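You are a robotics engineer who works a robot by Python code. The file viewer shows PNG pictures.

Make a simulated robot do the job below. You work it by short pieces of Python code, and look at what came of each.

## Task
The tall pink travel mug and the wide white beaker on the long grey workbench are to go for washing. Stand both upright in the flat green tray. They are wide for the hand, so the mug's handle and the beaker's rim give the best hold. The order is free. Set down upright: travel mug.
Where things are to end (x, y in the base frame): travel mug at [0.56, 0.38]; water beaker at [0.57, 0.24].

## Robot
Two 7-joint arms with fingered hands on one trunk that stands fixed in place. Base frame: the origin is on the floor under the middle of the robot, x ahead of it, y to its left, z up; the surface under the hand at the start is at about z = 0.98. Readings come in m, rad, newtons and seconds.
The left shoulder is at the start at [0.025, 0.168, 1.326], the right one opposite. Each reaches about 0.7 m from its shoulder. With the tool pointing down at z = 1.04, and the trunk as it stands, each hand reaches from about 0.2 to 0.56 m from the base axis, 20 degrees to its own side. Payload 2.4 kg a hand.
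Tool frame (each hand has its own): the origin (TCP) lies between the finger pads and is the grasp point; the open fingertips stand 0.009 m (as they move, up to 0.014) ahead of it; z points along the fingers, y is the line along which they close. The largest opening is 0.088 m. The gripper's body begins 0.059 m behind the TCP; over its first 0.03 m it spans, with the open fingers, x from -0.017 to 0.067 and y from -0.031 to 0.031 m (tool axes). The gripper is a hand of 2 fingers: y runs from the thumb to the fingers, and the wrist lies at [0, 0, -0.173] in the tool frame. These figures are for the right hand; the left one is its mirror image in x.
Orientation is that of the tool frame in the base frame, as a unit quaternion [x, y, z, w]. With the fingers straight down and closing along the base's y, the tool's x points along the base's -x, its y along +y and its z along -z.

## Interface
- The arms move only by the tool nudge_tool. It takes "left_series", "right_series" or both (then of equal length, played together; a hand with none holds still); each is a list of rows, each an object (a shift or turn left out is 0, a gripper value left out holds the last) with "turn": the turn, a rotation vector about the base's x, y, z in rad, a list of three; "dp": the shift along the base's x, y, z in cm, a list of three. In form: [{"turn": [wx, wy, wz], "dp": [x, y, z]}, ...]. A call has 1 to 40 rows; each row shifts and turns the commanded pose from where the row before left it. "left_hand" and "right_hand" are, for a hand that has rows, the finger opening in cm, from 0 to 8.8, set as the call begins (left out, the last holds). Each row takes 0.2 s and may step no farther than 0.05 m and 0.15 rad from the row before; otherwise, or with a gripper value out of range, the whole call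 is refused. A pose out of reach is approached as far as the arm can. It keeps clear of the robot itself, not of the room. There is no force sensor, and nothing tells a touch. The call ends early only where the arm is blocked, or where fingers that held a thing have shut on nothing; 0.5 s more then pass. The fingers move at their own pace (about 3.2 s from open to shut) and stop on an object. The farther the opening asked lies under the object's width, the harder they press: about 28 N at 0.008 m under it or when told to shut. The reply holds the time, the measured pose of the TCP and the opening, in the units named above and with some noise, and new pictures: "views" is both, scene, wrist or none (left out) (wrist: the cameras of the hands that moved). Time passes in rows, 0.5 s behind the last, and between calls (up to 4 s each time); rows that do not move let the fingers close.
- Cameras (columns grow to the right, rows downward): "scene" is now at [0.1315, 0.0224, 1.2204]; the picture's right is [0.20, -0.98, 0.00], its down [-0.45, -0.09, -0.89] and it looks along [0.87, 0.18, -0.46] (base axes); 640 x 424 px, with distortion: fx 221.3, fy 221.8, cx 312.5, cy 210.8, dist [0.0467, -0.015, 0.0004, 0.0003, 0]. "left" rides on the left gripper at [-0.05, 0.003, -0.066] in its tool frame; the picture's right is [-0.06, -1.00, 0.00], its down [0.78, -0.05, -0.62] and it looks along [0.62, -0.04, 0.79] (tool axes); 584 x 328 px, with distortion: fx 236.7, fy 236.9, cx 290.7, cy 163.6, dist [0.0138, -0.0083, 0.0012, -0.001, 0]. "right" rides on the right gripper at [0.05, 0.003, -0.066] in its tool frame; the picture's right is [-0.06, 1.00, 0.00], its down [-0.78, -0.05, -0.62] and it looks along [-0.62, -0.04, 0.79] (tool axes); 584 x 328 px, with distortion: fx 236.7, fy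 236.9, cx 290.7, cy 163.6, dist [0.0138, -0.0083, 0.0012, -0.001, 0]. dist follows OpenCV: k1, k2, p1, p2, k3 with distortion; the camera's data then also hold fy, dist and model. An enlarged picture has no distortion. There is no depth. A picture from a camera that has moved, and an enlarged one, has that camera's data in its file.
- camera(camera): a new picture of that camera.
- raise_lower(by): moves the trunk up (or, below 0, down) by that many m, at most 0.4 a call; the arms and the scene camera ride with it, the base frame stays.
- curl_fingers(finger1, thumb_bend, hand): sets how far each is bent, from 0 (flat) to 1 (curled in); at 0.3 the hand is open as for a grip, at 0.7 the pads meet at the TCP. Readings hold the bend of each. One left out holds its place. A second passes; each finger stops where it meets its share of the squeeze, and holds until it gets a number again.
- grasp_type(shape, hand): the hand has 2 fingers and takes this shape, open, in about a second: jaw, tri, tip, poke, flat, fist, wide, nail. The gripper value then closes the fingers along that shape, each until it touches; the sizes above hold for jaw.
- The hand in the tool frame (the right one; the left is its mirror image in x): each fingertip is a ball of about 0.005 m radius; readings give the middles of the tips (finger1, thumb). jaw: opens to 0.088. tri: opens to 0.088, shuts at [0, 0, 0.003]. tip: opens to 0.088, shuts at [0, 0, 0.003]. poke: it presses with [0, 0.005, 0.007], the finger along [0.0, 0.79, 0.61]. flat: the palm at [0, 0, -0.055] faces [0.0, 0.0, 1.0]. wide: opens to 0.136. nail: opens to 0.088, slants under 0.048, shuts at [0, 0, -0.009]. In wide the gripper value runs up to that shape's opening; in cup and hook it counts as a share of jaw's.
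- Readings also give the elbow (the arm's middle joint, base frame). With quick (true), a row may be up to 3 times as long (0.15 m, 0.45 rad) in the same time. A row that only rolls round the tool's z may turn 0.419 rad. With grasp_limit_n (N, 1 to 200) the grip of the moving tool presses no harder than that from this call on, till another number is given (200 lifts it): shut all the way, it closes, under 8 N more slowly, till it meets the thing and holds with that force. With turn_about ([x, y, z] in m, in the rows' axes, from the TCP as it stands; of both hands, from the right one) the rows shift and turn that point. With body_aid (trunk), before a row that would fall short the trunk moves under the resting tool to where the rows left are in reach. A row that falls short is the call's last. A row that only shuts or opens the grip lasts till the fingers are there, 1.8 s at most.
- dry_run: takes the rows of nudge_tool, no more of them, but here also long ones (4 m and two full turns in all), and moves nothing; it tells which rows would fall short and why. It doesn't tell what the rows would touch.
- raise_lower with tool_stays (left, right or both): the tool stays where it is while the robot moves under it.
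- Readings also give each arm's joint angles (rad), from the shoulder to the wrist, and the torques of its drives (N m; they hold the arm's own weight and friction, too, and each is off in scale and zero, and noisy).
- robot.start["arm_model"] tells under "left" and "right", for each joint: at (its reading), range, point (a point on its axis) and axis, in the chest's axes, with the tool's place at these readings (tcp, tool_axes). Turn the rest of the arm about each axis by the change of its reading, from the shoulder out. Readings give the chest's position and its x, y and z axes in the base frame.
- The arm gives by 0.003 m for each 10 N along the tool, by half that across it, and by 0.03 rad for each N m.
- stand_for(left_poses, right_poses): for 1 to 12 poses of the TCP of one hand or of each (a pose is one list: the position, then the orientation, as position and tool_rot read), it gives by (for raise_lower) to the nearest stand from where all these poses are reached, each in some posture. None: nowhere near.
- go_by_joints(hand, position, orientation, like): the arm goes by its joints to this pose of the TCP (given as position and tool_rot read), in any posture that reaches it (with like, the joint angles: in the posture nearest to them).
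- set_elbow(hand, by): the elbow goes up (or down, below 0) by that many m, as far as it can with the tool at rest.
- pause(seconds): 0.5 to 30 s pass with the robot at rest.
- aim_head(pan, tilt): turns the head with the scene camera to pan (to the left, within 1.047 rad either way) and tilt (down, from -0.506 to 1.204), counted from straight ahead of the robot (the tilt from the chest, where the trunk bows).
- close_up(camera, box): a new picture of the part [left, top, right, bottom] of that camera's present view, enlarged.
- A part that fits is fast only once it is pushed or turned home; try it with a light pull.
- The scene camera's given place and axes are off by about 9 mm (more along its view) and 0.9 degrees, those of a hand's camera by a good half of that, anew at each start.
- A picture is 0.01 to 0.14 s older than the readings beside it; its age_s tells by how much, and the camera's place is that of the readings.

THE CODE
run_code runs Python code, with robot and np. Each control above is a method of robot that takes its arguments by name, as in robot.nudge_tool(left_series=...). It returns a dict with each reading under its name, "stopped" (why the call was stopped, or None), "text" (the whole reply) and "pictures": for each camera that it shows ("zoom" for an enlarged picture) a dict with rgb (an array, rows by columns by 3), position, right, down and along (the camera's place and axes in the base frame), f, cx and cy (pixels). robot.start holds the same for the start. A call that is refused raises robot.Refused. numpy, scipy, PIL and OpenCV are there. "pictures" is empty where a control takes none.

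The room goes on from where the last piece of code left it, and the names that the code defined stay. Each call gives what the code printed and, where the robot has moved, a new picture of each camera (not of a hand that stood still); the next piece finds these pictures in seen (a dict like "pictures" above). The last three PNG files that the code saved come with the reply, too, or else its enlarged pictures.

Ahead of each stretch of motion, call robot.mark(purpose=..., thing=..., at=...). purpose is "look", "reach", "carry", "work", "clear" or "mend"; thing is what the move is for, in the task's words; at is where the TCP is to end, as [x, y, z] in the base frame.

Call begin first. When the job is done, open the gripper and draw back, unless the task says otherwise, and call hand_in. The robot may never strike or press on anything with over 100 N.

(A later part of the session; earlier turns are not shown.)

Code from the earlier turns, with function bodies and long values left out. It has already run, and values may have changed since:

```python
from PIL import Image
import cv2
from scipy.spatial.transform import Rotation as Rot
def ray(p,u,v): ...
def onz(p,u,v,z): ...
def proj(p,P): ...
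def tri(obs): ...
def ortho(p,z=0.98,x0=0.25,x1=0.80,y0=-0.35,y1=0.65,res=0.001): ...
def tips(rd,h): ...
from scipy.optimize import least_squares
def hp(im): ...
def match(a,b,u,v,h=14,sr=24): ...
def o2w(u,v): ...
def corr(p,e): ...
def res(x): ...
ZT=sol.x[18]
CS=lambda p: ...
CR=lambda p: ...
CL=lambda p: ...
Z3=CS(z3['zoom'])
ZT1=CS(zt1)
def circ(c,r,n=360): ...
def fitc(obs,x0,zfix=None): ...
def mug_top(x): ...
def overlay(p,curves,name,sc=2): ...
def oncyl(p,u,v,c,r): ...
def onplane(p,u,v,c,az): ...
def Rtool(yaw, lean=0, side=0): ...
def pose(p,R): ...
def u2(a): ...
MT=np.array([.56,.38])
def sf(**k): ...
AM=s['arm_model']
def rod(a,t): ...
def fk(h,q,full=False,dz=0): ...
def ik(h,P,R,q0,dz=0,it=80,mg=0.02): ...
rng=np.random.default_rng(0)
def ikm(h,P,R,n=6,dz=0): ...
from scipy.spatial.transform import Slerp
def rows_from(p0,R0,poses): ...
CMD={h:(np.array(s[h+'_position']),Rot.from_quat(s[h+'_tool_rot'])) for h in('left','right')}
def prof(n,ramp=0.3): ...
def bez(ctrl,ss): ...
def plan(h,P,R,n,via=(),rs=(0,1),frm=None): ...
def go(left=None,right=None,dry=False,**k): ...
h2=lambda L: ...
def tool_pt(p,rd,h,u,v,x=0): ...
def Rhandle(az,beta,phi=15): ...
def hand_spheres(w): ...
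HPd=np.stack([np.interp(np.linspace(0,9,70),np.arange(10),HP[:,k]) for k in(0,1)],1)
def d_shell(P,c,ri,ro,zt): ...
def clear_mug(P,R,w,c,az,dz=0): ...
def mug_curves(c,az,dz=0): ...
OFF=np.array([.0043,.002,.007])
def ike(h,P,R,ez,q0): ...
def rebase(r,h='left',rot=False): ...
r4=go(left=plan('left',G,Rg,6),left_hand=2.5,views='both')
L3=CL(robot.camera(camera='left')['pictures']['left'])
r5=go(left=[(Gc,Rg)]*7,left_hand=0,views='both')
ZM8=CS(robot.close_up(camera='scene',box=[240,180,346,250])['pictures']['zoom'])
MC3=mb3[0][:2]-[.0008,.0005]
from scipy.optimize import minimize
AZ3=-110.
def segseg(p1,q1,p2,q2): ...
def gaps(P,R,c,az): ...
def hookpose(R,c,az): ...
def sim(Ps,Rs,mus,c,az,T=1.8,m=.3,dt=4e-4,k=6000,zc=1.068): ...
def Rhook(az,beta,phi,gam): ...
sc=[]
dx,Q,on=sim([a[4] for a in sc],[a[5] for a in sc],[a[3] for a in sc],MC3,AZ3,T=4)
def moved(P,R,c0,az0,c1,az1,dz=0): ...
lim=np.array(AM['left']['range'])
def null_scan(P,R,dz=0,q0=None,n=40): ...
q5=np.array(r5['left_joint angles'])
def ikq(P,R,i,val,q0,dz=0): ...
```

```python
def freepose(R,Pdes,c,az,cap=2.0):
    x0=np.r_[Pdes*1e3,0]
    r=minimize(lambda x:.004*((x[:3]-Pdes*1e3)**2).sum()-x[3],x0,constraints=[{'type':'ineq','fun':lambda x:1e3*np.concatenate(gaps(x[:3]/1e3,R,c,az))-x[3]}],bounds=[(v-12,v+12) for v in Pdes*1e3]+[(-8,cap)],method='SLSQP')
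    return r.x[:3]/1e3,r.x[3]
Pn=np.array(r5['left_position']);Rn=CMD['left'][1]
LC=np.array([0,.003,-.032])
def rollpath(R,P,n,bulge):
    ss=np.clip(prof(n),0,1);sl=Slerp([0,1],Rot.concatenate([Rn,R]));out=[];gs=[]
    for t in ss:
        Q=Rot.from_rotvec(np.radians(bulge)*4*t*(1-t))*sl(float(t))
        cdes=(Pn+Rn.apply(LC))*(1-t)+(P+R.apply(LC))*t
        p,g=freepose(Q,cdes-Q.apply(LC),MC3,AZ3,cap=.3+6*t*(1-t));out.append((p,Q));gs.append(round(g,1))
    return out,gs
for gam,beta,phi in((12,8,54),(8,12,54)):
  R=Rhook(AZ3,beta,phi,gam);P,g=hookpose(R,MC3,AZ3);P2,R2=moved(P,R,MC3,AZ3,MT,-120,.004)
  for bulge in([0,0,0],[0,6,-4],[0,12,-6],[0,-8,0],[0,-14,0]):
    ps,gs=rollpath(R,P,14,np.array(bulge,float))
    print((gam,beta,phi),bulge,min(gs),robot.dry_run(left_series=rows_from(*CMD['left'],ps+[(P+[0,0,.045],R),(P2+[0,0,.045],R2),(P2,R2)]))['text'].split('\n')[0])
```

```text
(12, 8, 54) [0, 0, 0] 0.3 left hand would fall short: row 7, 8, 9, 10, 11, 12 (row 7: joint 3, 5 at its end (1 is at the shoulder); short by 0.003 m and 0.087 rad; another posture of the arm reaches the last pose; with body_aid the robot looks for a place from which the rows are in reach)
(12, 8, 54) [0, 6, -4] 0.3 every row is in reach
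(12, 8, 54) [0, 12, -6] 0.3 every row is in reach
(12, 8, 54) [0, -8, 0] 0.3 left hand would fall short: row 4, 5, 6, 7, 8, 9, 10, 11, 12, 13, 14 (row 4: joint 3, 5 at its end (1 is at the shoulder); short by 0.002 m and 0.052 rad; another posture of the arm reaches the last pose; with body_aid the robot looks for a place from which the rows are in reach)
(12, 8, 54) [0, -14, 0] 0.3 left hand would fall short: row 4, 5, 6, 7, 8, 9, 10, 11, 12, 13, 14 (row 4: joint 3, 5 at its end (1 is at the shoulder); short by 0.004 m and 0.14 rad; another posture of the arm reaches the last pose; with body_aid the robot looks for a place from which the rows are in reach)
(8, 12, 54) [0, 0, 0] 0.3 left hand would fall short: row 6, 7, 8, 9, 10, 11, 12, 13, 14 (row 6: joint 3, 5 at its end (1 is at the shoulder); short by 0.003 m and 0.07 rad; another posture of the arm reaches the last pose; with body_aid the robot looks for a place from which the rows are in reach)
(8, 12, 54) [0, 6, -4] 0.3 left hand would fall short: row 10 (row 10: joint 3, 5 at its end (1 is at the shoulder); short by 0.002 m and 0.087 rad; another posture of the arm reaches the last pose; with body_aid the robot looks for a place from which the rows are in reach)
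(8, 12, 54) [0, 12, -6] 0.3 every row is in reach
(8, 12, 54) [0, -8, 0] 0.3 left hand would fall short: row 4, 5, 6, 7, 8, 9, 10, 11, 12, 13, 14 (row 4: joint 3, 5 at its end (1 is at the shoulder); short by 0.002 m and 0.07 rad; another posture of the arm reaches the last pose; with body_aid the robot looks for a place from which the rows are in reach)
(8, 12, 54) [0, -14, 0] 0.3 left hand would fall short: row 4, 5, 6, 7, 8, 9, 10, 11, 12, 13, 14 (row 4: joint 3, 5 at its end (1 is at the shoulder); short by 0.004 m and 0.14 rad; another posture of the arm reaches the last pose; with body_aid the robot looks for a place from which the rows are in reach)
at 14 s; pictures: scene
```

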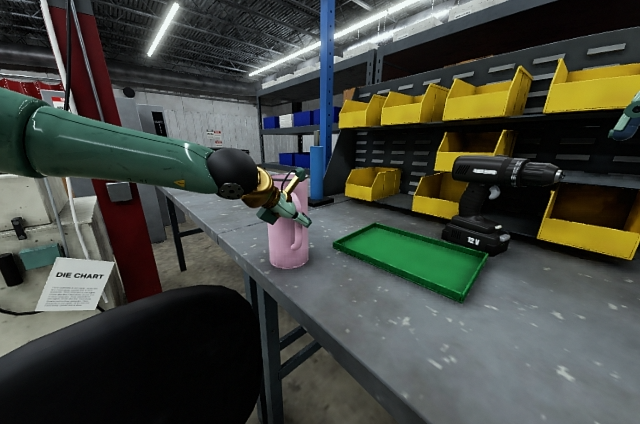

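```python
RH=Rhook(AZ3,8,54,12);PH,g=hookpose(RH,MC3,AZ3);P2,R2=moved(PH,RH,MC3,AZ3,MT,-120,.004)
# housing on the +x side, from the scene close-up (taken to lie at tool y=-0.01)
def tool_y(p,rd,u,v,y):
    R=Rot.from_quat(rd['left_tool_rot']);o=R.inv().apply(p['position']-np.array(rd['left_position']));d=R.inv().apply(ray(p,u,v));return o+d*(y-o[1])/d[1]
print([tool_y(ZM8,r5,*uv,-.01) for uv in h2([(395,543),(228,460),(470,450)])])
EX=np.array([(x,y,z) for x in(.042,-.067) for y in(-.013,.013) for z in(-.059,-.1)])
for bulge in([0,6,-4],[0,9,-5],[0,12,-6],[0,16,-7]):
    ps,gs=rollpath(RH,PH,14,np.array(bulge,float));q=q5.copy();print(bulge,gs,robot.dry_run(left_series=rows_from(*CMD['left'],ps+[(PH+[0,0,.045],RH),(P2+[0,0,.045],R2),(P2,R2)]))['text'].split('\n')[0])
    prev=(Pn,Rn)
    for P,R in ps:
        sl=Slerp([0,1],Rot.concatenate([prev[1],R]))
        for t in(.25,.5,.75,1): q,e=ik('left',prev[0]*(1-t)+P*t-OFF,sl(t),q,it=4)
        prev=(P,R)
        print('  ',P.round(4),q.round(2),round(e,4),round(1e3*d_shell(P+R.apply(EX),MC3,0,.045,1.174).min()))
```

```text
[array([ 0.0347, -0.01  , -0.0736]), array([ 0.0347, -0.01  , -0.1038]), array([ 0.0184, -0.01  , -0.0733])]
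[0, 6, -4] [np.float64(0.4), np.float64(0.7), np.float64(1.0), np.float64(1.4), np.float64(1.6), np.float64(1.8), np.float64(1.8), np.float64(1.8), np.float64(1.6), np.float64(1.4), np.float64(1.0), np.float64(0.7), np.float64(0.4), np.float64(0.3)] every row is in reach
   [0.3418 0.3895 1.095 ] [ 2.14  1.95 -2.51  2.11 -2.6   0.51 -1.11] 0.0 43
   [0.3421 0.3888 1.0941] [ 2.11  1.94 -2.5   2.1  -2.59  0.46 -1.15] 0.0001 43
   [0.3428 0.3875 1.091 ] [ 2.06  1.92 -2.48  2.07 -2.58  0.39 -1.21] 0.0001 39
   [0.3434 0.3861 1.0883] [ 2.01  1.9  -2.47  2.04 -2.57  0.31 -1.28] 0.0001 35
   [0.3441 0.3846 1.0863] [ 1.96  1.87 -2.45  2.01 -2.58  0.21 -1.34] 0.0001 30
   [0.3449 0.3833 1.0852] [ 1.92  1.86 -2.44  1.98 -2.6   0.12 -1.38] 0.0001 26
   [0.3457 0.3821 1.0846] [ 1.91  1.84 -2.46  1.95 -2.63  0.04 -1.42] 0.0001 21
   [0.3467 0.3811 1.0846] [ 1.94  1.84 -2.49  1.92 -2.67 -0.04 -1.46] 0.0001 17
   [0.3477 0.3801 1.085 ] [ 1.98  1.85 -2.55  1.89 -2.68 -0.12 -1.52] 0.0003 13
   [0.3487 0.3792 1.0857] [ 1.93  1.81 -2.55  1.85 -2.41 -0.23 -1.84] 0.0002 9
   [0.3496 0.3784 1.0866] [ 1.87  1.76 -2.55  1.82 -2.29 -0.34 -2.01] 0.0001 5
   [0.3503 0.3779 1.0875] [ 1.83  1.73 -2.55  1.79 -2.22 -0.44 -2.13] 0.0 2
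   [0.3507 0.3776 1.0882] [ 1.79  1.7  -2.55  1.77 -2.18 -0.51 -2.2 ] 0.0002 1
   [0.3508 0.3775 1.0884] [ 1.78  1.69 -2.55  1.76 -2.16 -0.53 -2.22] 0.0001 0
[0, 9, -5] [np.float64(0.4), np.float64(0.7), np.float64(1.0), np.float64(1.4), np.float64(1.6), np.float64(1.8), np.float64(1.8), np.float64(1.8), np.float64(1.6), np.float64(1.4), np.float64(1.0), np.float64(0.7), np.float64(0.4), np.float64(0.3)] every row is in reach
   [0.3417 0.3895 1.0949] [ 2.14  1.95 -2.51  2.11 -2.6   0.51 -1.11] 0.0 43
   [0.3419 0.3886 1.0933] [ 2.09  1.93 -2.48  2.09 -2.57  0.47 -1.16] 0.0001 43
   [0.3423 0.3872 1.0896] [ 2.03  1.9  -2.46  2.07 -2.54  0.4  -1.24] 0.0002 39
   [0.3427 0.3854 1.0863] [ 1.95  1.87 -2.42  2.04 -2.49  0.31 -1.33] 0.0 35
   [0.3431 0.3838 1.084 ] [ 1.87  1.84 -2.37  2.01 -2.46  0.22 -1.42] 0.0001 30
   [0.3437 0.3824 1.0827] [ 1.78  1.81 -2.32  1.98 -2.44  0.13 -1.49] 0.0001 26
   [0.3445 0.3813 1.0823] [ 1.72  1.79 -2.3   1.95 -2.45  0.03 -1.54] 0.0002 21
   [0.3455 0.3803 1.0824] [ 1.71  1.78 -2.31  1.92 -2.49 -0.05 -1.58] 0.0001 17
   [0.3467 0.3794 1.0831] [ 1.76  1.78 -2.38  1.89 -2.51 -0.13 -1.63] 0.0002 12
   [0.348  0.3787 1.0843] [ 1.86  1.79 -2.48  1.85 -2.51 -0.21 -1.72] 0.0 8
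   [0.3492 0.3781 1.0857] [ 1.9   1.78 -2.55  1.82 -2.41 -0.31 -1.89] 0.0001 5
   [0.3501 0.3777 1.0871] [ 1.84  1.73 -2.55  1.79 -2.26 -0.42 -2.09] 0.0001 2
   [0.3507 0.3776 1.0881] [ 1.8   1.71 -2.55  1.77 -2.19 -0.5  -2.19] 0.0002 1
   [0.3508 0.3775 1.0884] [ 1.78  1.69 -2.55  1.76 -2.16 -0.53 -2.22] 0.0001 0
[0, 12, -6] [np.float64(0.4), np.float64(0.7), np.float64(1.0), np.float64(1.4), np.float64(1.6), np.float64(1.8), np.float64(1.8), np.float64(1.8), np.float64(1.6), np.float64(1.4), np.float64(1.0), np.float64(0.7), np.float64(0.4), np.float64(0.3)] every row is in reach
   [0.3417 0.3895 1.0949] [ 2.13  1.95 -2.5   2.11 -2.59  0.51 -1.11] 0.0 43
   [0.3417 0.3884 1.0926] [ 2.08  1.92 -2.47  2.09 -2.55  0.47 -1.18] 0.0001 43
   [0.3419 0.3868 1.0882] [ 2.    1.88 -2.43  2.06 -2.49  0.41 -1.27] 0.0 39
   [0.3418 0.3848 1.0843] [ 1.9   1.84 -2.37  2.03 -2.41  0.33 -1.39] 0.0001 35
   [0.3418 0.383  1.0817] [ 1.79  1.81 -2.3   2.   -2.32  0.24 -1.53] 0.0001 30
   [0.3422 0.3816 1.0803] [ 1.64  1.78 -2.2   1.97 -2.22  0.14 -1.68] 0.0001 26
   [0.343  0.3804 1.0799] [ 1.43  1.75 -2.04  1.94 -2.13  0.03 -1.81] 0.0004 21
   [0.3442 0.3795 1.0803] [ 1.24  1.73 -1.9   1.91 -2.19 -0.08 -1.8 ] 0.0002 17
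   [0.3456 0.3788 1.0813] [ 1.23  1.72 -1.92  1.88 -2.23 -0.18 -1.83] 0.0001 12
   [0.3472 0.3781 1.0829] [ 1.26  1.71 -1.98  1.85 -2.2  -0.28 -1.94] 0.0002 8
   [0.3487 0.3777 1.0849] [ 1.28  1.69 -2.04  1.82 -2.15 -0.39 -2.07] 0.0002 5
   [0.3499 0.3776 1.0867] [ 1.29  1.67 -2.08  1.79 -2.1  -0.49 -2.18] 0.0002 2
   [0.3506 0.3775 1.088 ] [ 1.29  1.65 -2.11  1.77 -2.06 -0.57 -2.26] 0.0001 0
   [0.3508 0.3775 1.0884] [ 1.29  1.65 -2.12  1.76 -2.05 -0.6  -2.29] 0.0 0
[0, 16, -7] [np.float64(0.4), np.float64(0.7), np.float64(1.0), np.float64(1.4), np.float64(1.6), np.float64(1.8), np.float64(1.8), np.float64(1.8), np.float64(1.6), np.float64(1.4), np.float64(1.0), np.float64(0.7), np.float64(0.4), np.float64(0.3)] every row is in reach
   [0.3416 0.3895 1.0947] [ 2.13  1.94 -2.5   2.11 -2.59  0.51 -1.12] 0.0001 43
   [0.3415 0.3882 1.0916] [ 2.06  1.91 -2.46  2.09 -2.52  0.48 -1.19] 0.0002 43
   [0.3412 0.3863 1.0862] [ 1.97  1.86 -2.4   2.06 -2.42  0.42 -1.31] 0.0 39
   [0.3405 0.3839 1.0816] [ 1.85  1.82 -2.32  2.03 -2.3   0.36 -1.48] 0.0001 35
   [0.3399 0.3819 1.0786] [ 1.74  1.79 -2.24  2.   -2.14  0.29 -1.68] 0.0001 31
   [0.3393 0.3801 1.0771] [ 1.63  1.77 -2.16  1.97 -1.94  0.22 -1.94] 0.0001 27
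   [0.3398 0.379  1.0767] [ 1.53  1.76 -2.1   1.94 -1.63  0.15 -2.31] 0.0005 23
   [0.3416 0.3784 1.0775] [ 1.72  1.78 -2.27  1.91 -1.2   0.15 -2.84] 0.0004 18
   [0.344  0.378  1.0789] [ 2.11  1.89 -2.55  1.89 -1.23  0.26 -2.98] 0.0023 13
   [0.3461 0.3776 1.0811] [ 2.12  1.92 -2.55  1.93 -1.31  0.22 -2.98] 0.014 8
   [0.3481 0.3774 1.0837] [ 2.08  1.91 -2.55  1.96 -1.38  0.11 -2.98] 0.0254 5
   [0.3496 0.3774 1.0861] [ 1.61  1.7  -2.35  1.79 -2.22 -0.43 -2.09] 0.0 2
   [0.3505 0.3775 1.0878] [ 1.64  1.68 -2.41  1.77 -2.14 -0.52 -2.21] 0.0 0
   [0.3508 0.3775 1.0884] [ 1.64  1.67 -2.43  1.76 -2.12 -0.56 -2.25] 0.0001 0
at 14 s; pictures: scene
```

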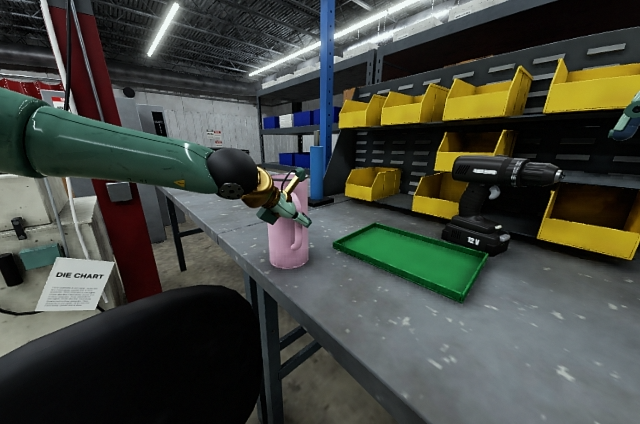

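```python
EX=np.array([(.035,y,z) for y in(-.012,.012) for z in(-.073,-.104)])
print(d_shell(PH+RH.apply(EX),MC3,0,.045,1.174))
ps,gs=rollpath(RH,PH,16,np.array([0,10.5,-5.5]))
t=robot.dry_run(left_series=rows_from(*CMD['left'],ps))['text'];print(t)
if t.startswith('every'):
    robot.mark(purpose='mend',thing='travel mug',at=[float(v) for v in PH])
    r6=go(left=ps,views='both')
    ZM9=CS(robot.close_up(camera='scene',box=[195,140,395,275])['pictures']['zoom'])
    L6=CL(robot.camera(camera='left')['pictures']['left'])
    overlay(ZM9,mug_curves(MC3,AZ3)+[tips(r6,'left')],'a.png');overlay(L6,mug_curves(MC3,AZ3)+[tips(r6,'left')],'b.png')
```

```text
[0.0268 0.0471 0.0123 0.0346]
every row is in reach
left fingertips at the last pose, as now bent (base frame): [[0.354, 0.38, 1.094], [0.35, 0.378, 1.091]]
left pos [0.3381, 0.3887, 1.0932] err [-0.0127  0.0112  0.0048] rot err [-0.4716  0.4657  0.657 ]
 w 0.0 tips [[0.0006, 0.0075, 0.006], [0.0001, -0.0024, 0.0026]] q [2.124, 1.944, -2.505, 2.107, -2.595, 0.501, -1.122] tq [0.73, -4.65, 3.52, 1.01, 0.06, -0.15, -0.01] elbow [-0.0382, 0.4215, 1.2658]
stopped stopped in row 2 (left hand): the held thing left the tool; the commanded pose is now the measured one t 14.9 chest [0.0073, 0.0016, 1.3362]
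at 15 s; pictures: scene, left, a.png, b.png
```

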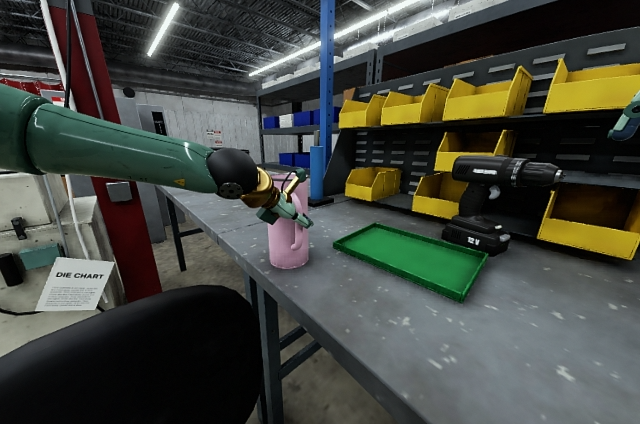

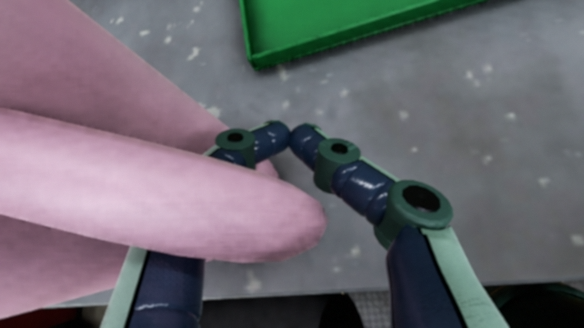

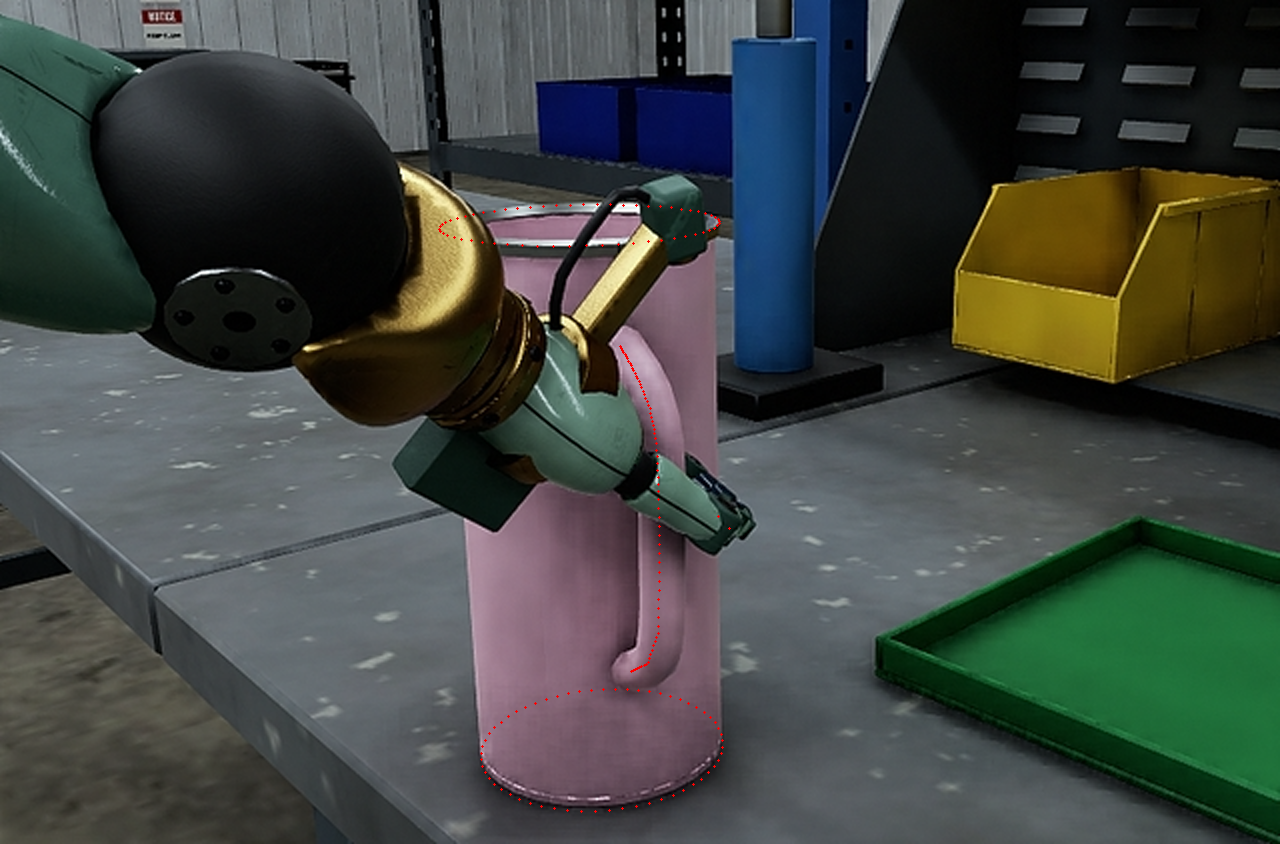

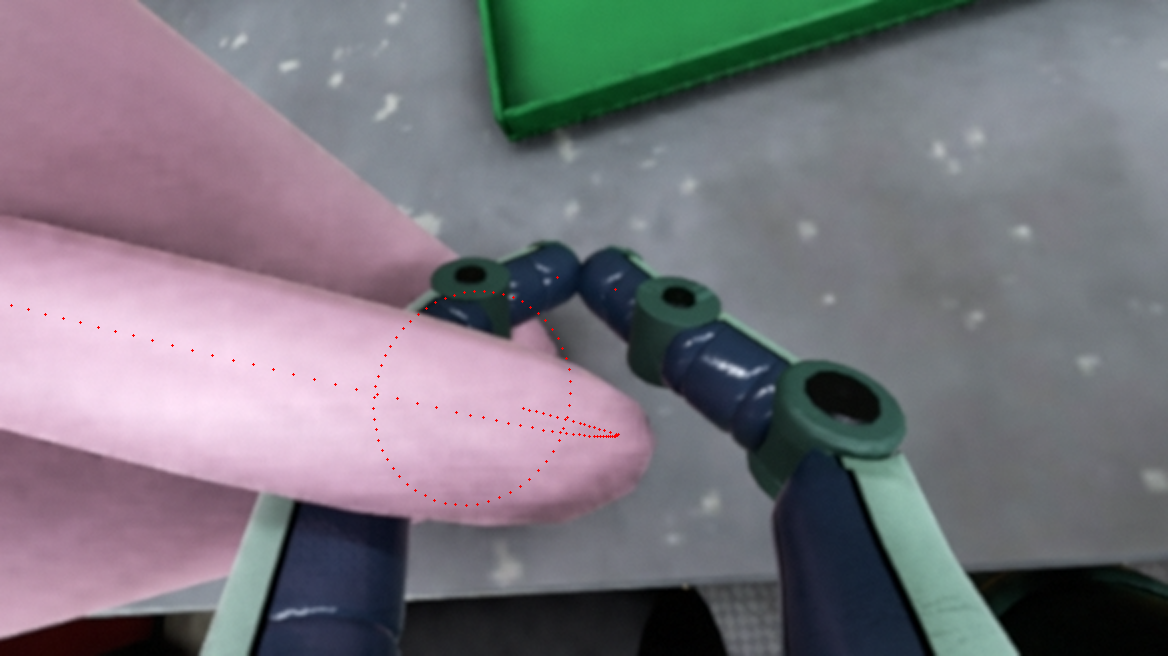

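```python
a=[tool_pt(L3,r4,'left',*h2([uv])[0],x) for uv,x in(((256,390),-.008),((394,275),-.007),((962,426),-.008),((783,306),-.007))]
b=[tool_pt(L6,r6,'left',*h2([uv])[0],x) for uv,x in(((469,274),-.007),((843,397),-.008),((678,296),-.007))]
print(a,b)
JF=np.array([(0,.02,-.064),(0,.0275,-.032),(0,.019,-.012),(0,.0095,.004)]);JT=np.array([(0,-.02,-.064),(0,-.026,-.032),(0,-.0135,-.014),(0,-.0085,.003)])
HA=np.vstack([JF[:-1],JT[:-1],[(0,-.014,-.072)]]);HB=np.vstack([JF[1:],JT[1:],[(0,.014,-.072)]])
Pn=np.array([.3395,.3888,1.0933]);Rn=Rot.from_quat(r6['left_tool_rot']);CMD['left']=(Pn,Rn)
PH,g=hookpose(RH,MC3,AZ3);print(PH,g)
ps,gs=rollpath(RH,PH,16,np.array([0,10,-5.3]))
t=robot.dry_run(left_series=rows_from(*CMD['left'],ps))['text'];print(t,gs)
if t.startswith('every'):
    robot.mark(purpose='mend',thing='travel mug',at=[float(v) for v in PH])
    r7=go(left=ps,left_hand=0.7,views='both')
    ZM9=CS(robot.close_up(camera='scene',box=[195,140,395,275])['pictures']['zoom'])
    L7=CL(robot.camera(camera='left')['pictures']['left'])
    overlay(ZM9,mug_curves(MC3,AZ3)+[tips(r7,'left')],'a.png');overlay(L7,mug_curves(MC3,AZ3)+[tips(r7,'left')],'b.png')
```

```text
[array([-0.008 ,  0.0313, -0.033 ]), array([-0.007 ,  0.0262, -0.0121]), array([-0.008 , -0.0327, -0.0328]), array([-0.007 , -0.0225, -0.0136])] [array([-0.007 ,  0.0194, -0.0066]), array([-0.008 , -0.0245, -0.0275]), array([-0.007 , -0.0098, -0.0088])]
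[0.3508 0.3794 1.0901] 0.3
every row is in reach
left fingertips at the last pose, as now bent (base frame): [[0.359, 0.38, 1.095], [0.354, 0.377, 1.089]] [np.float64(0.4), np.float64(0.6), np.float64(0.9), np.float64(1.2), np.float64(1.5), np.float64(1.6), np.float64(1.8), np.float64(1.8), np.float64(1.8), np.float64(1.6), np.float64(1.5), np.float64(1.2), np.float64(0.9), np.float64(0.6), np.float64(0.4), np.float64(0.3)]
left pos [0.3511, 0.3786, 1.0904] err [ 0.0003 -0.0008  0.0003] rot err [0.0016 0.0012 0.0031]
 w 0.0064 tips [[0.0007, 0.0089, 0.0042], [0.0002, -0.0082, 0.0027]] q [1.208, 1.646, -2.032, 1.763, -2.047, -0.595, -2.292] tq [1.95, 2.9, 2.95, -0.04, 0.16, -0.39, -0.02] elbow [0.0259, 0.4383, 1.3156]
stopped None t 18.5 chest [0.0078, 0.0019, 1.3362]
at 19 s; pictures: scene, left, a.png, b.png
```

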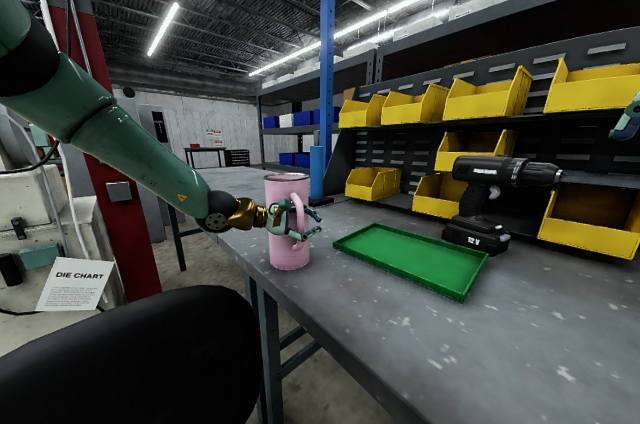

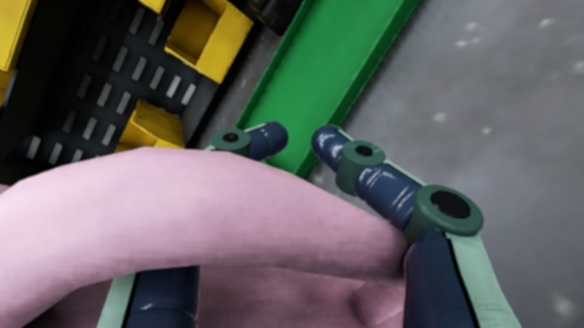

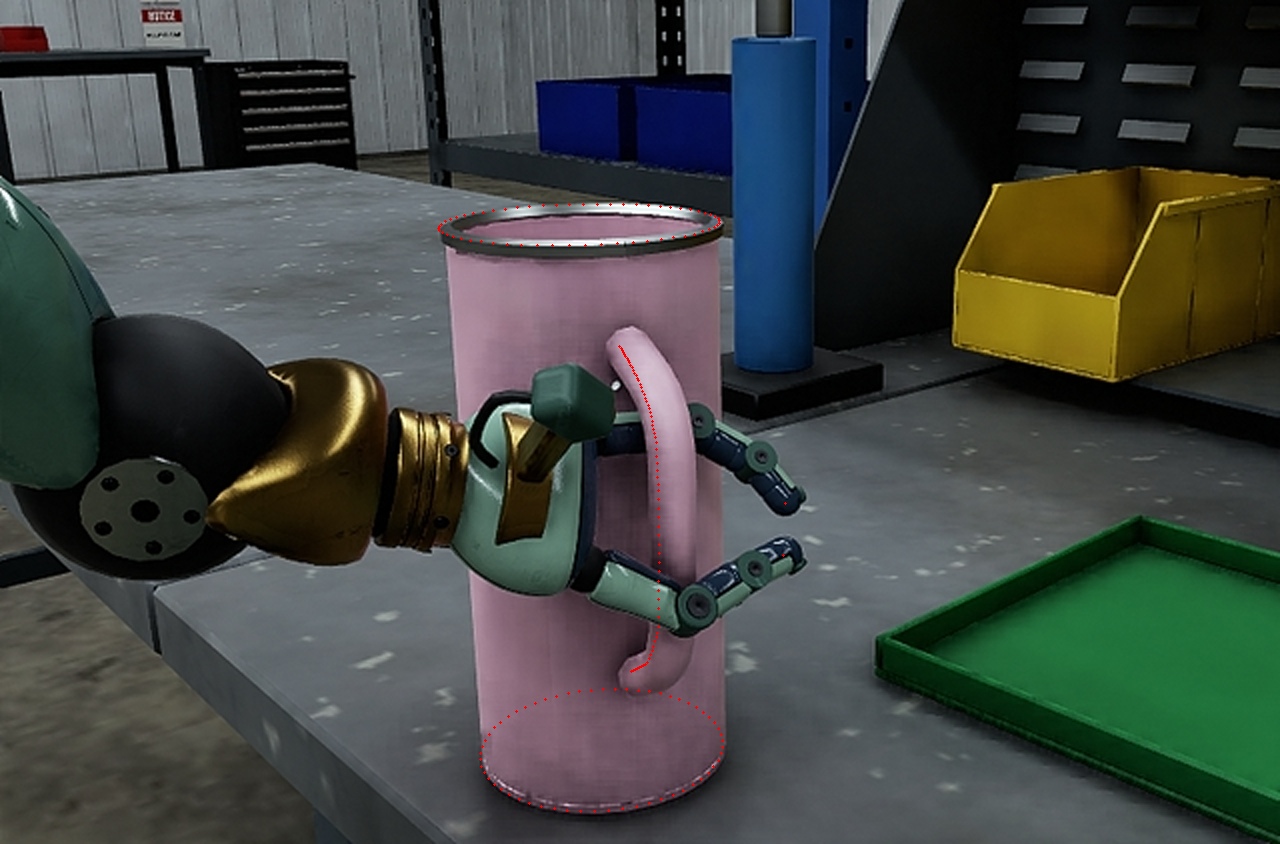

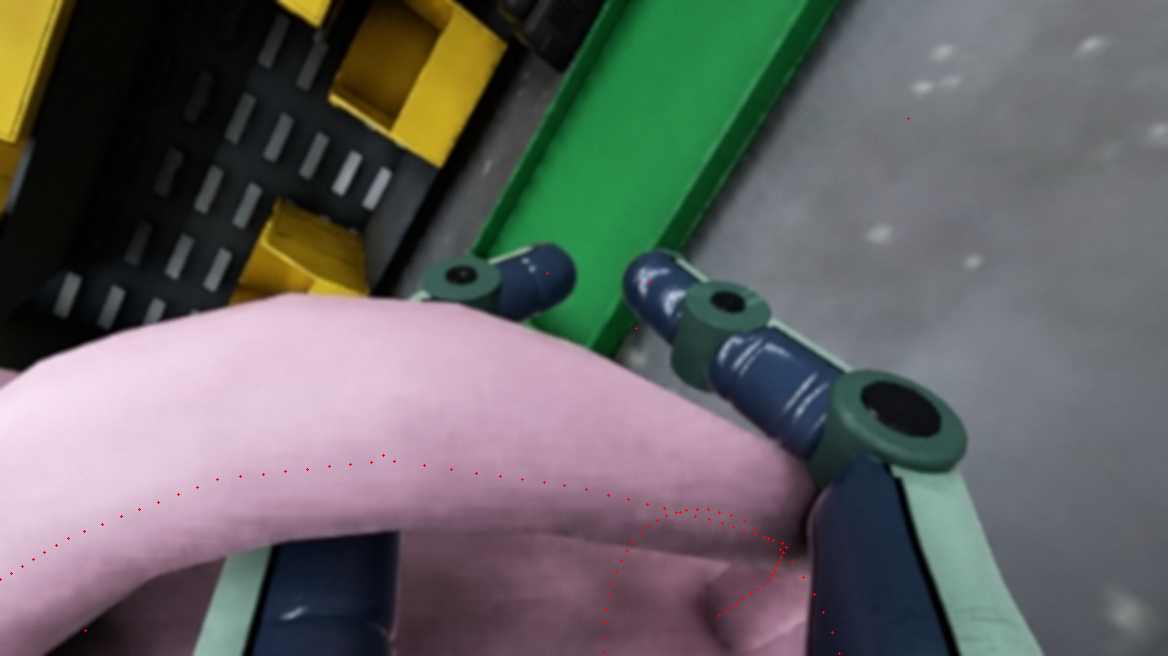

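```python
P2,R2=moved(PH,RH,MC3,-108,MT,-122,.004)
robot.mark(purpose='carry',thing='travel mug',at=[float(v) for v in P2])
r8=go(left=plan('left',PH+[0,0,.045],RH,9),views='both')
ZM10=CS(robot.close_up(camera='scene',box=[195,140,395,275])['pictures']['zoom'])
L8=CL(robot.camera(camera='left')['pictures']['left'])
overlay(ZM10,mug_curves(MC3,-108,.043)+[tips(r8,'left')],'a.png');overlay(L8,mug_curves(MC3,-108,.043)+[tips(r8,'left')],'b.png')
```

```text
left pos [0.3526, 0.3796, 1.1368] err [0.0018 0.0002 0.0017] rot err [-0.0037 -0.0009  0.0004]
 w 0.0059 tips [[0.0007, 0.0089, 0.0042], [0.0002, -0.0082, 0.0027]] q [1.218, 1.768, -1.881, 1.878, -2.197, -0.457, -2.119] tq [1.78, 3.1, 4.1, -0.09, -0.08, -0.55, -0.09] elbow [-0.0038, 0.4375, 1.3267]
stopped None t 20.8 chest [0.0078, 0.002, 1.3362]
at 21 s; pictures: scene, left, a.png, b.png
```

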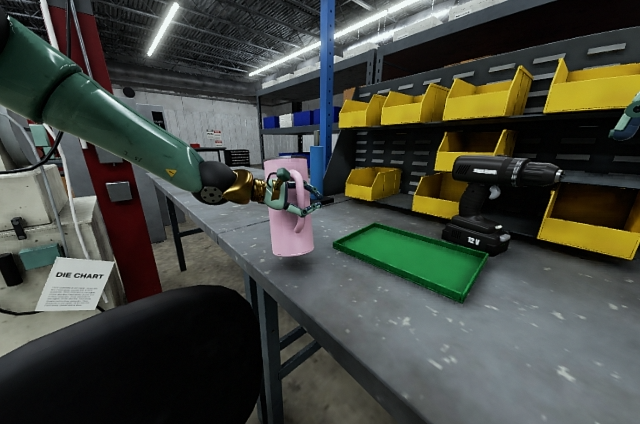

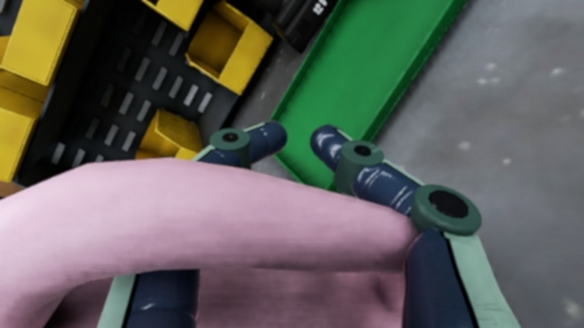

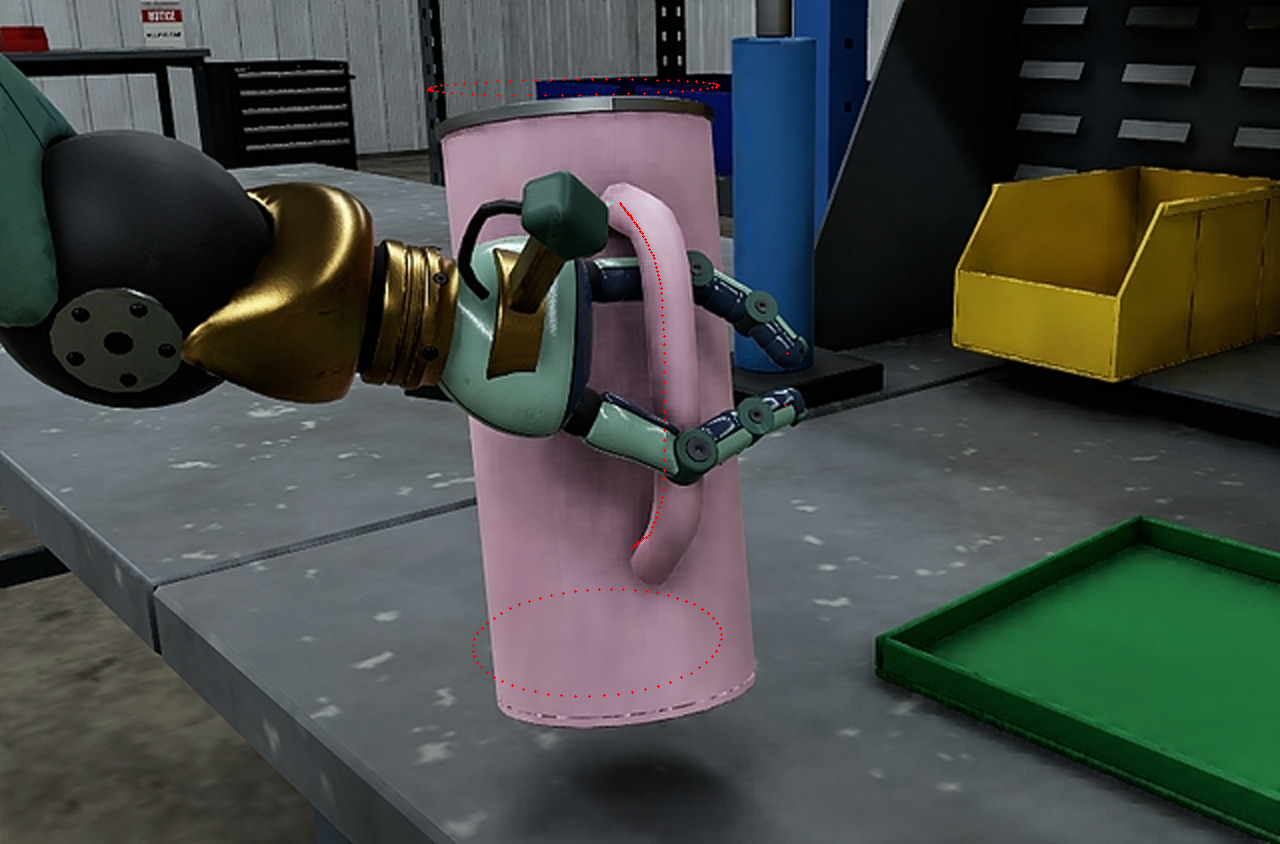

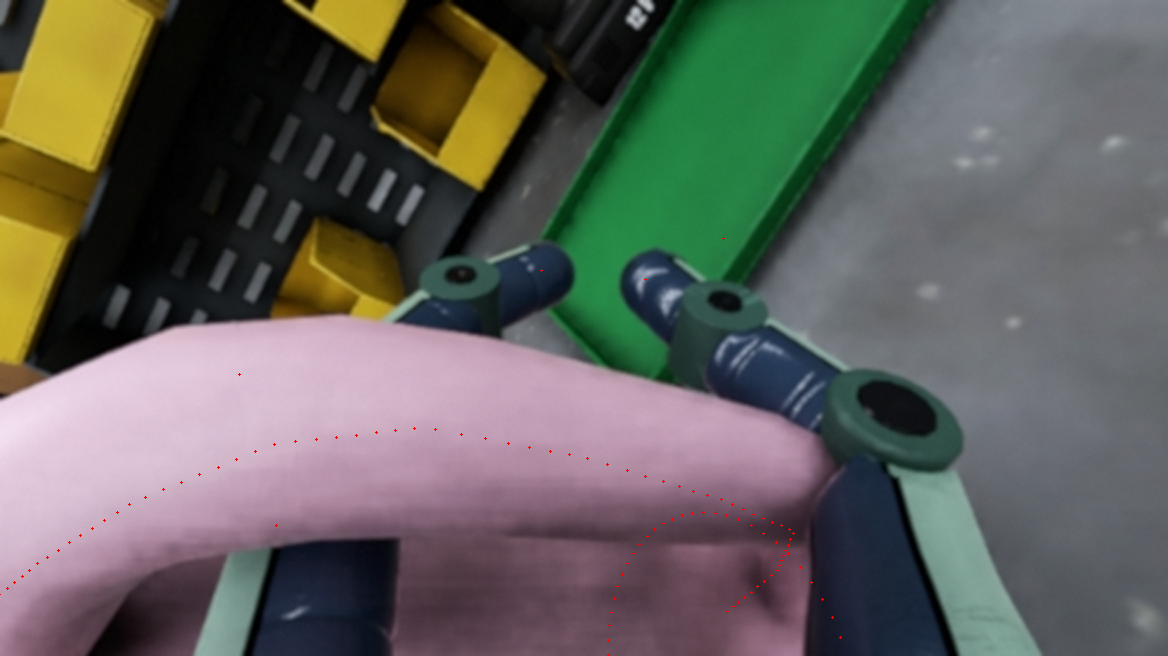

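```python
HM=1.1735-ZT
def mug_model(x):
    R=Rot.from_rotvec([x[3],x[4],0])*Rot.from_euler('z',x[5]);o=np.array(x[:3])
    return o+R.apply(circ([0,0,.002],.0437,361)),o+R.apply(circ([0,0,HM],.0452,361)),o+R.apply(np.c_[HPd[:,0],0*HPd[:,0],HPd[:,1]-ZT]),o+R.apply([.0452,0,HM-.002]),R
def sd(q,w):
    a=q[:-1];d=q[1:]-a;t=np.clip(((w-a)*d).sum(1)/((d*d).sum(1)+1e-12),0,1);return np.linalg.norm(a+d*t[:,None]-w,axis=1).min()
def fitmug(p,x0,base,top,ext,seam,hand,extra=None):
    def f(x):
        B,T,H,S,_=mug_model(x);b=proj(p,B);t=proj(p,T);h=proj(p,H);o=[]
        o+=[sd(b,np.array(w)) for w in h2(base)]+[sd(t,np.array(w)) for w in h2(top)]+[.5*sd(h,np.array(w)) for w in h2(hand)]
        o+=[a-(e+.5)/2+.5 for a,e in zip((t[:,0].min(),t[:,0].max(),b[:,0].min(),b[:,0].max()),ext) if e is not None]
        if seam: o+=list(proj(p,S)[0]-h2([seam])[0])
        if extra: o+=[.12*sd(proj(extra[0],H),np.array(w)) for w in h2(extra[1])]
        return o
    r=least_squares(f,x0,x_scale=[.01,.01,.01,.05,.05,.05]);B,T,H,S,R=mug_model(r.x)
    print('base',r.x[:3],'tilt xy/az deg',np.degrees(r.x[3:]),'lowest',B[:,2].min()-.002,'res',np.round(r.fun,1));return r.x
xm=fitmug(ZM10,[.343,.455,1.015,-.13,0,np.radians(-108)],[(500,712),(540,724),(600,727),(660,721),(720,705),(752,684)],[(470,112),(520,102),(570,97),(640,96),(690,100)],(437,714,497,756),(612,103),[(676,280),(682,400),(684,500)])
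B,T,H,S,Rm=mug_model(xm);overlay(ZM10,[B[::6],T[::6],H],'a.png');overlay(L8,[H],'b.png')
print('tray floor',onz(Z3,226,256,.9855),onz(ZT1,196,89,.9855),onz(ZT1,195,74,.9995),onz(ZT1,474,331,ZT),onz(ZT1,474,326,.9855),onz(ZT1,57,157,ZT))
Image.fromarray(np.clip(cv2.resize(ZT1['rgb'][230:350,400:560],None,fx=6,fy=6,interpolation=cv2.INTER_CUBIC)*2.,0,255).astype('u1')).save('c.png')
```

```text
base [0.3341 0.4342 1.0188] tilt xy/az deg [ -12.4353    4.7537 -107.5825] lowest 1.0086968431195154 res [ 0.1  0.4  0.4  0.7  0.2  1.   0.2  0.4  0.4  0.   0.1  1.2  0.3  1.
 -1.4 -0.2 -0.2  0.2  2.1 -0.1]
tray floor [0.6511 0.449  0.9855] [0.6527 0.447  0.9855] [0.6536 0.45   0.9995] [0.4807 0.161  0.9824] [0.4802 0.1614 0.9855] [0.4588 0.4388 0.9824]
at 21 s; pictures: a.png, b.png, c.png
```

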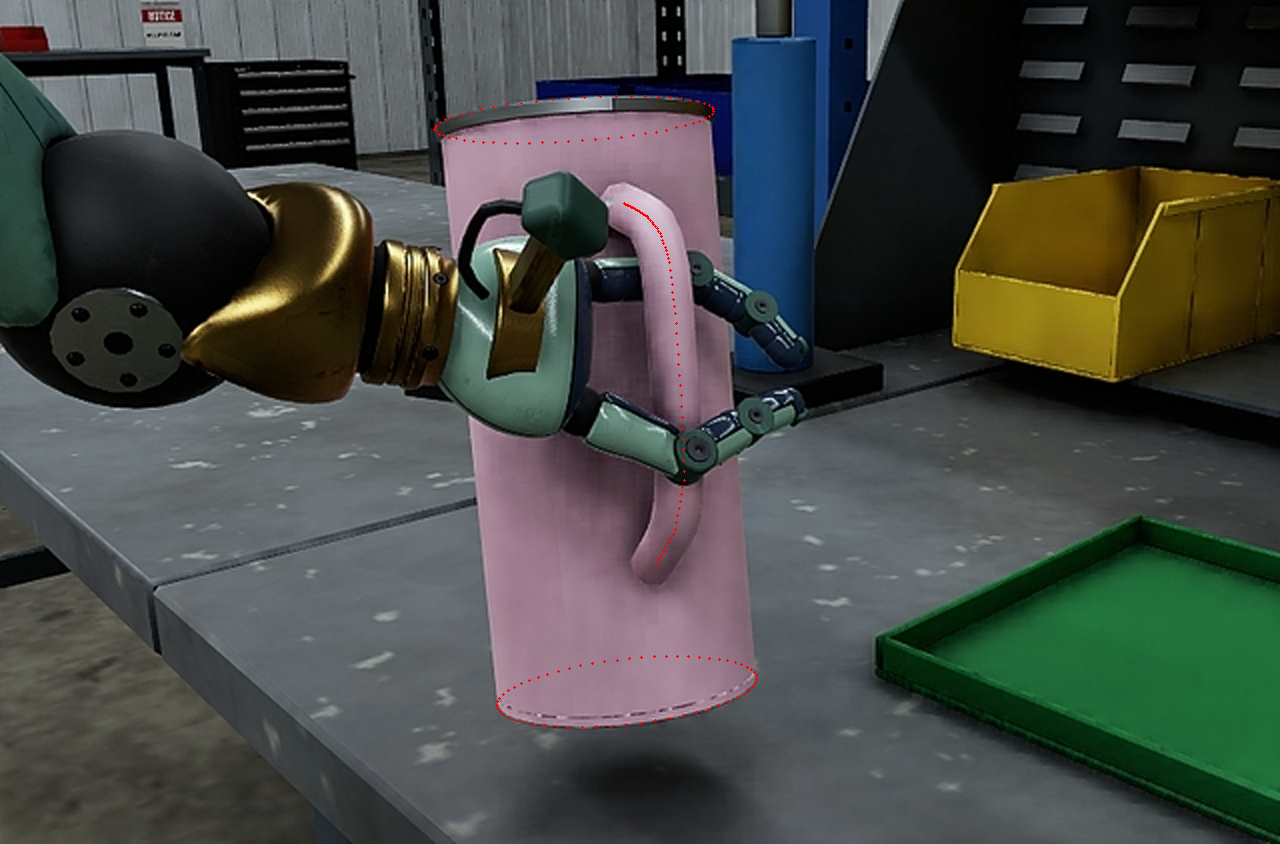

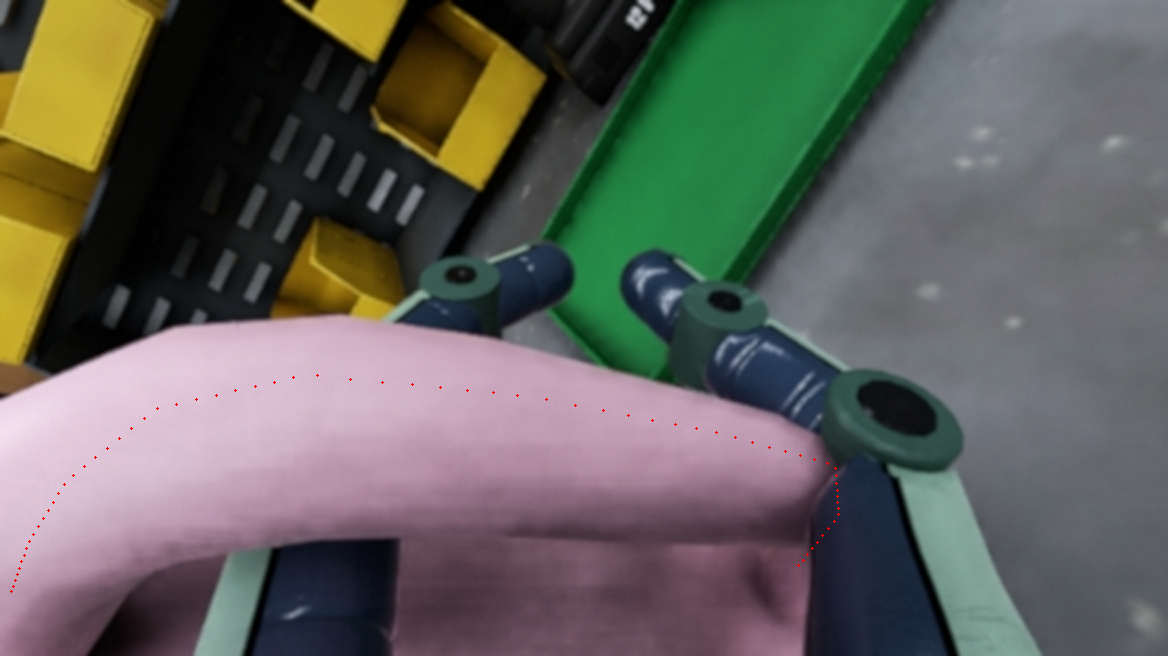

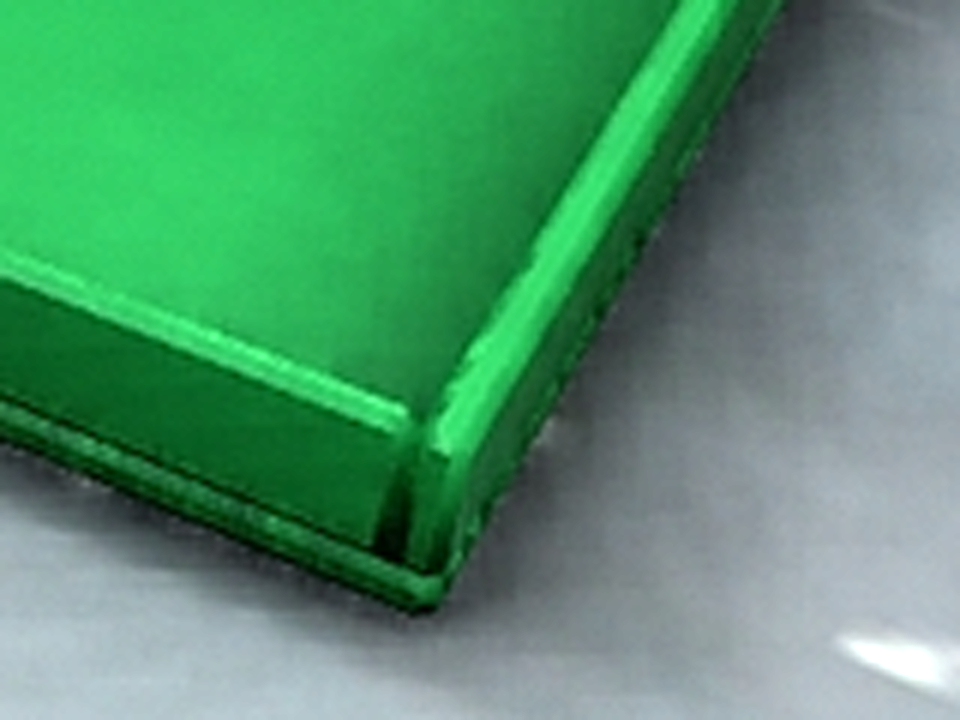

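```python
ZF=.9856
Ph=np.array([.3517,.3792,1.136]);CMD['left']=(Ph,RH)
def hand_for(o,Rm_,xm,Ph,Rh):
    R0m=mug_model(xm)[4];D=Rm_*R0m.inv();return np.array(o)+D.apply(Ph-xm[:3]),D*Rh
AZP=-122
Rmf=Rot.from_euler('z',AZP,degrees=True)
n=22;ss=np.clip(prof(n,.35),0,1)
Os=bez([xm[:3],[.37,.44,1.05],[.53,.385,1.04],[.56,.38,1.05],[.56,.38,ZF+.014]],ss)
ps=[];mn=1
for t,o in zip(ss,Os):
    k=1-min(1,t/.55);k=k*k*(3-2*k)
    Rm_=Rot.from_euler('z',(np.radians(AZP)-xm[5])*t)*Rot.from_rotvec([xm[3]*k,xm[4]*k,0])*Rot.from_euler('z',xm[5])
    ps.append(hand_for(o,Rm_,xm,Ph,RH));B=o+Rm_.apply(circ([0,0,0],.044,37));print(o,B[:,2].min().round(3),ps[-1][0])
Pf,Rf=hand_for([.56,.38,ZF],Rmf,xm,Ph,RH)
print(Pf,Pf-.173*Rf.apply([0,0,1]))
go(left=ps,dry=True)
go(left=ps+[(Pf-[0,0,.008],Rf),(Pf-[0,0,.008]-.06*Rf.apply([0,0,1]),Rf)],dry=True)
print(ikq(Pf,Rf,2,-2.1,r8['left_joint angles']))
```

```text
[0.3354 0.4343 1.0198] 1.01 [0.3528 0.3793 1.137 ]
[0.3393 0.4346 1.0225] 1.012 [0.3565 0.3793 1.1396]
[0.3462 0.4343 1.0259] 1.016 [0.3628 0.3784 1.1428]
[0.3559 0.4331 1.0293] 1.02 [0.3714 0.3758 1.1457]
[0.3679 0.4311 1.0324] 1.024 [0.3817 0.3714 1.1478]
[0.3816 0.4283 1.0351] 1.028 [0.3933 0.3653 1.1489]
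[0.3964 0.4249 1.0372] 1.032 [0.4054 0.358  1.149 ]
[0.4117 0.4211 1.0388] 1.035 [0.4178 0.3503 1.1484]
[0.4269 0.4171 1.04  ] 1.038 [0.4303 0.3427 1.1473]
[0.4421 0.413  1.0408] 1.04 [0.4429 0.3358 1.1462]
[0.4574 0.4087 1.0413] 1.041 [0.456  0.3298 1.1453]
[0.4726 0.4044 1.0414] 1.041 [0.4698 0.325  1.1451]
[0.4878 0.4001 1.0411] 1.041 [0.4837 0.3207 1.1448]
[0.503  0.3957 1.0403] 1.04 [0.4977 0.3164 1.144 ]
[0.5181 0.3914 1.0388] 1.039 [0.5116 0.3121 1.1424]
[0.5325 0.3872 1.036 ] 1.036 [0.5249 0.3081 1.1396]
[0.5454 0.3837 1.031 ] 1.031 [0.5366 0.3047 1.1347]
[0.5546 0.3813 1.023 ] 1.023 [0.5449 0.3024 1.1266]
[0.5587 0.3803 1.0136] 1.014 [0.5482 0.3015 1.1172]
[0.5598 0.38   1.006 ] 1.006 [0.5487 0.3013 1.1096]
[0.56   0.38   1.0012] 1.001 [0.5485 0.3013 1.1049]
[0.56   0.38   0.9996] 1.0 [0.5484 0.3014 1.1033]
[0.5484 0.3014 1.0893] [0.4057 0.3897 1.1309]
left_series max step 1.4635545532021634 0.04127204963941776
every row is in reach
left fingertips at the last pose, as now bent (base frame): [[0.555, 0.301, 1.11], [0.547, 0.297, 1.094]]
left_series max step 5.999999999999999 0.04127204963941776
every row is in reach
left fingertips at the last pose, as now bent (base frame): [[0.506, 0.331, 1.103], [0.498, 0.328, 1.087]]
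(array([ 1.365 ,  0.9184, -2.1   ,  1.0161, -2.2482, -0.6254, -2.0069]), np.float64(1.89143034129991e-09))
at 21 s; pictures: scene
```

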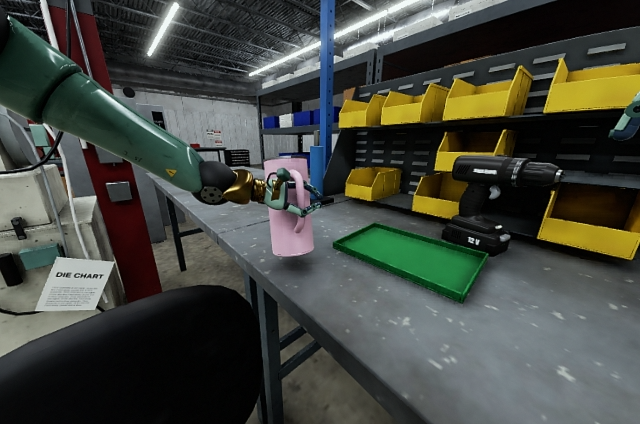

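```python
robot.mark(purpose='carry',thing='travel mug',at=[float(v) for v in Pf])
r9=go(left=ps,views='both')
ZM11=CS(robot.close_up(camera='scene',box=[300,145,480,264])['pictures']['zoom'])
L9=CL(robot.camera(camera='left')['pictures']['left'])
overlay(ZM11,mug_curves(MT,AZP,ZF+.014-ZT)+[tips(r9,'left')],'a.png');overlay(L9,mug_curves(MT,AZP,ZF+.014-ZT)+[tips(r9,'left')],'b.png')
```

```text
left pos [0.5469, 0.3003, 1.1013] err [-0.0015 -0.0011 -0.002 ] rot err [-0.0074  0.0017  0.0033]
 w 0.0066 tips [[0.0007, 0.0089, 0.0042], [0.0002, -0.0082, 0.0027]] q [1.272, 0.981, -1.847, 1.073, -2.499, -0.532, -1.883] tq [9.81, 2.61, 4.0, -0.49, 0.13, -0.29, -0.13] elbow [0.1893, 0.3782, 1.2653]
stopped None t 25.8 chest [0.0105, 0.0018, 1.335]
at 26 s; pictures: scene, left, a.png, b.png
```

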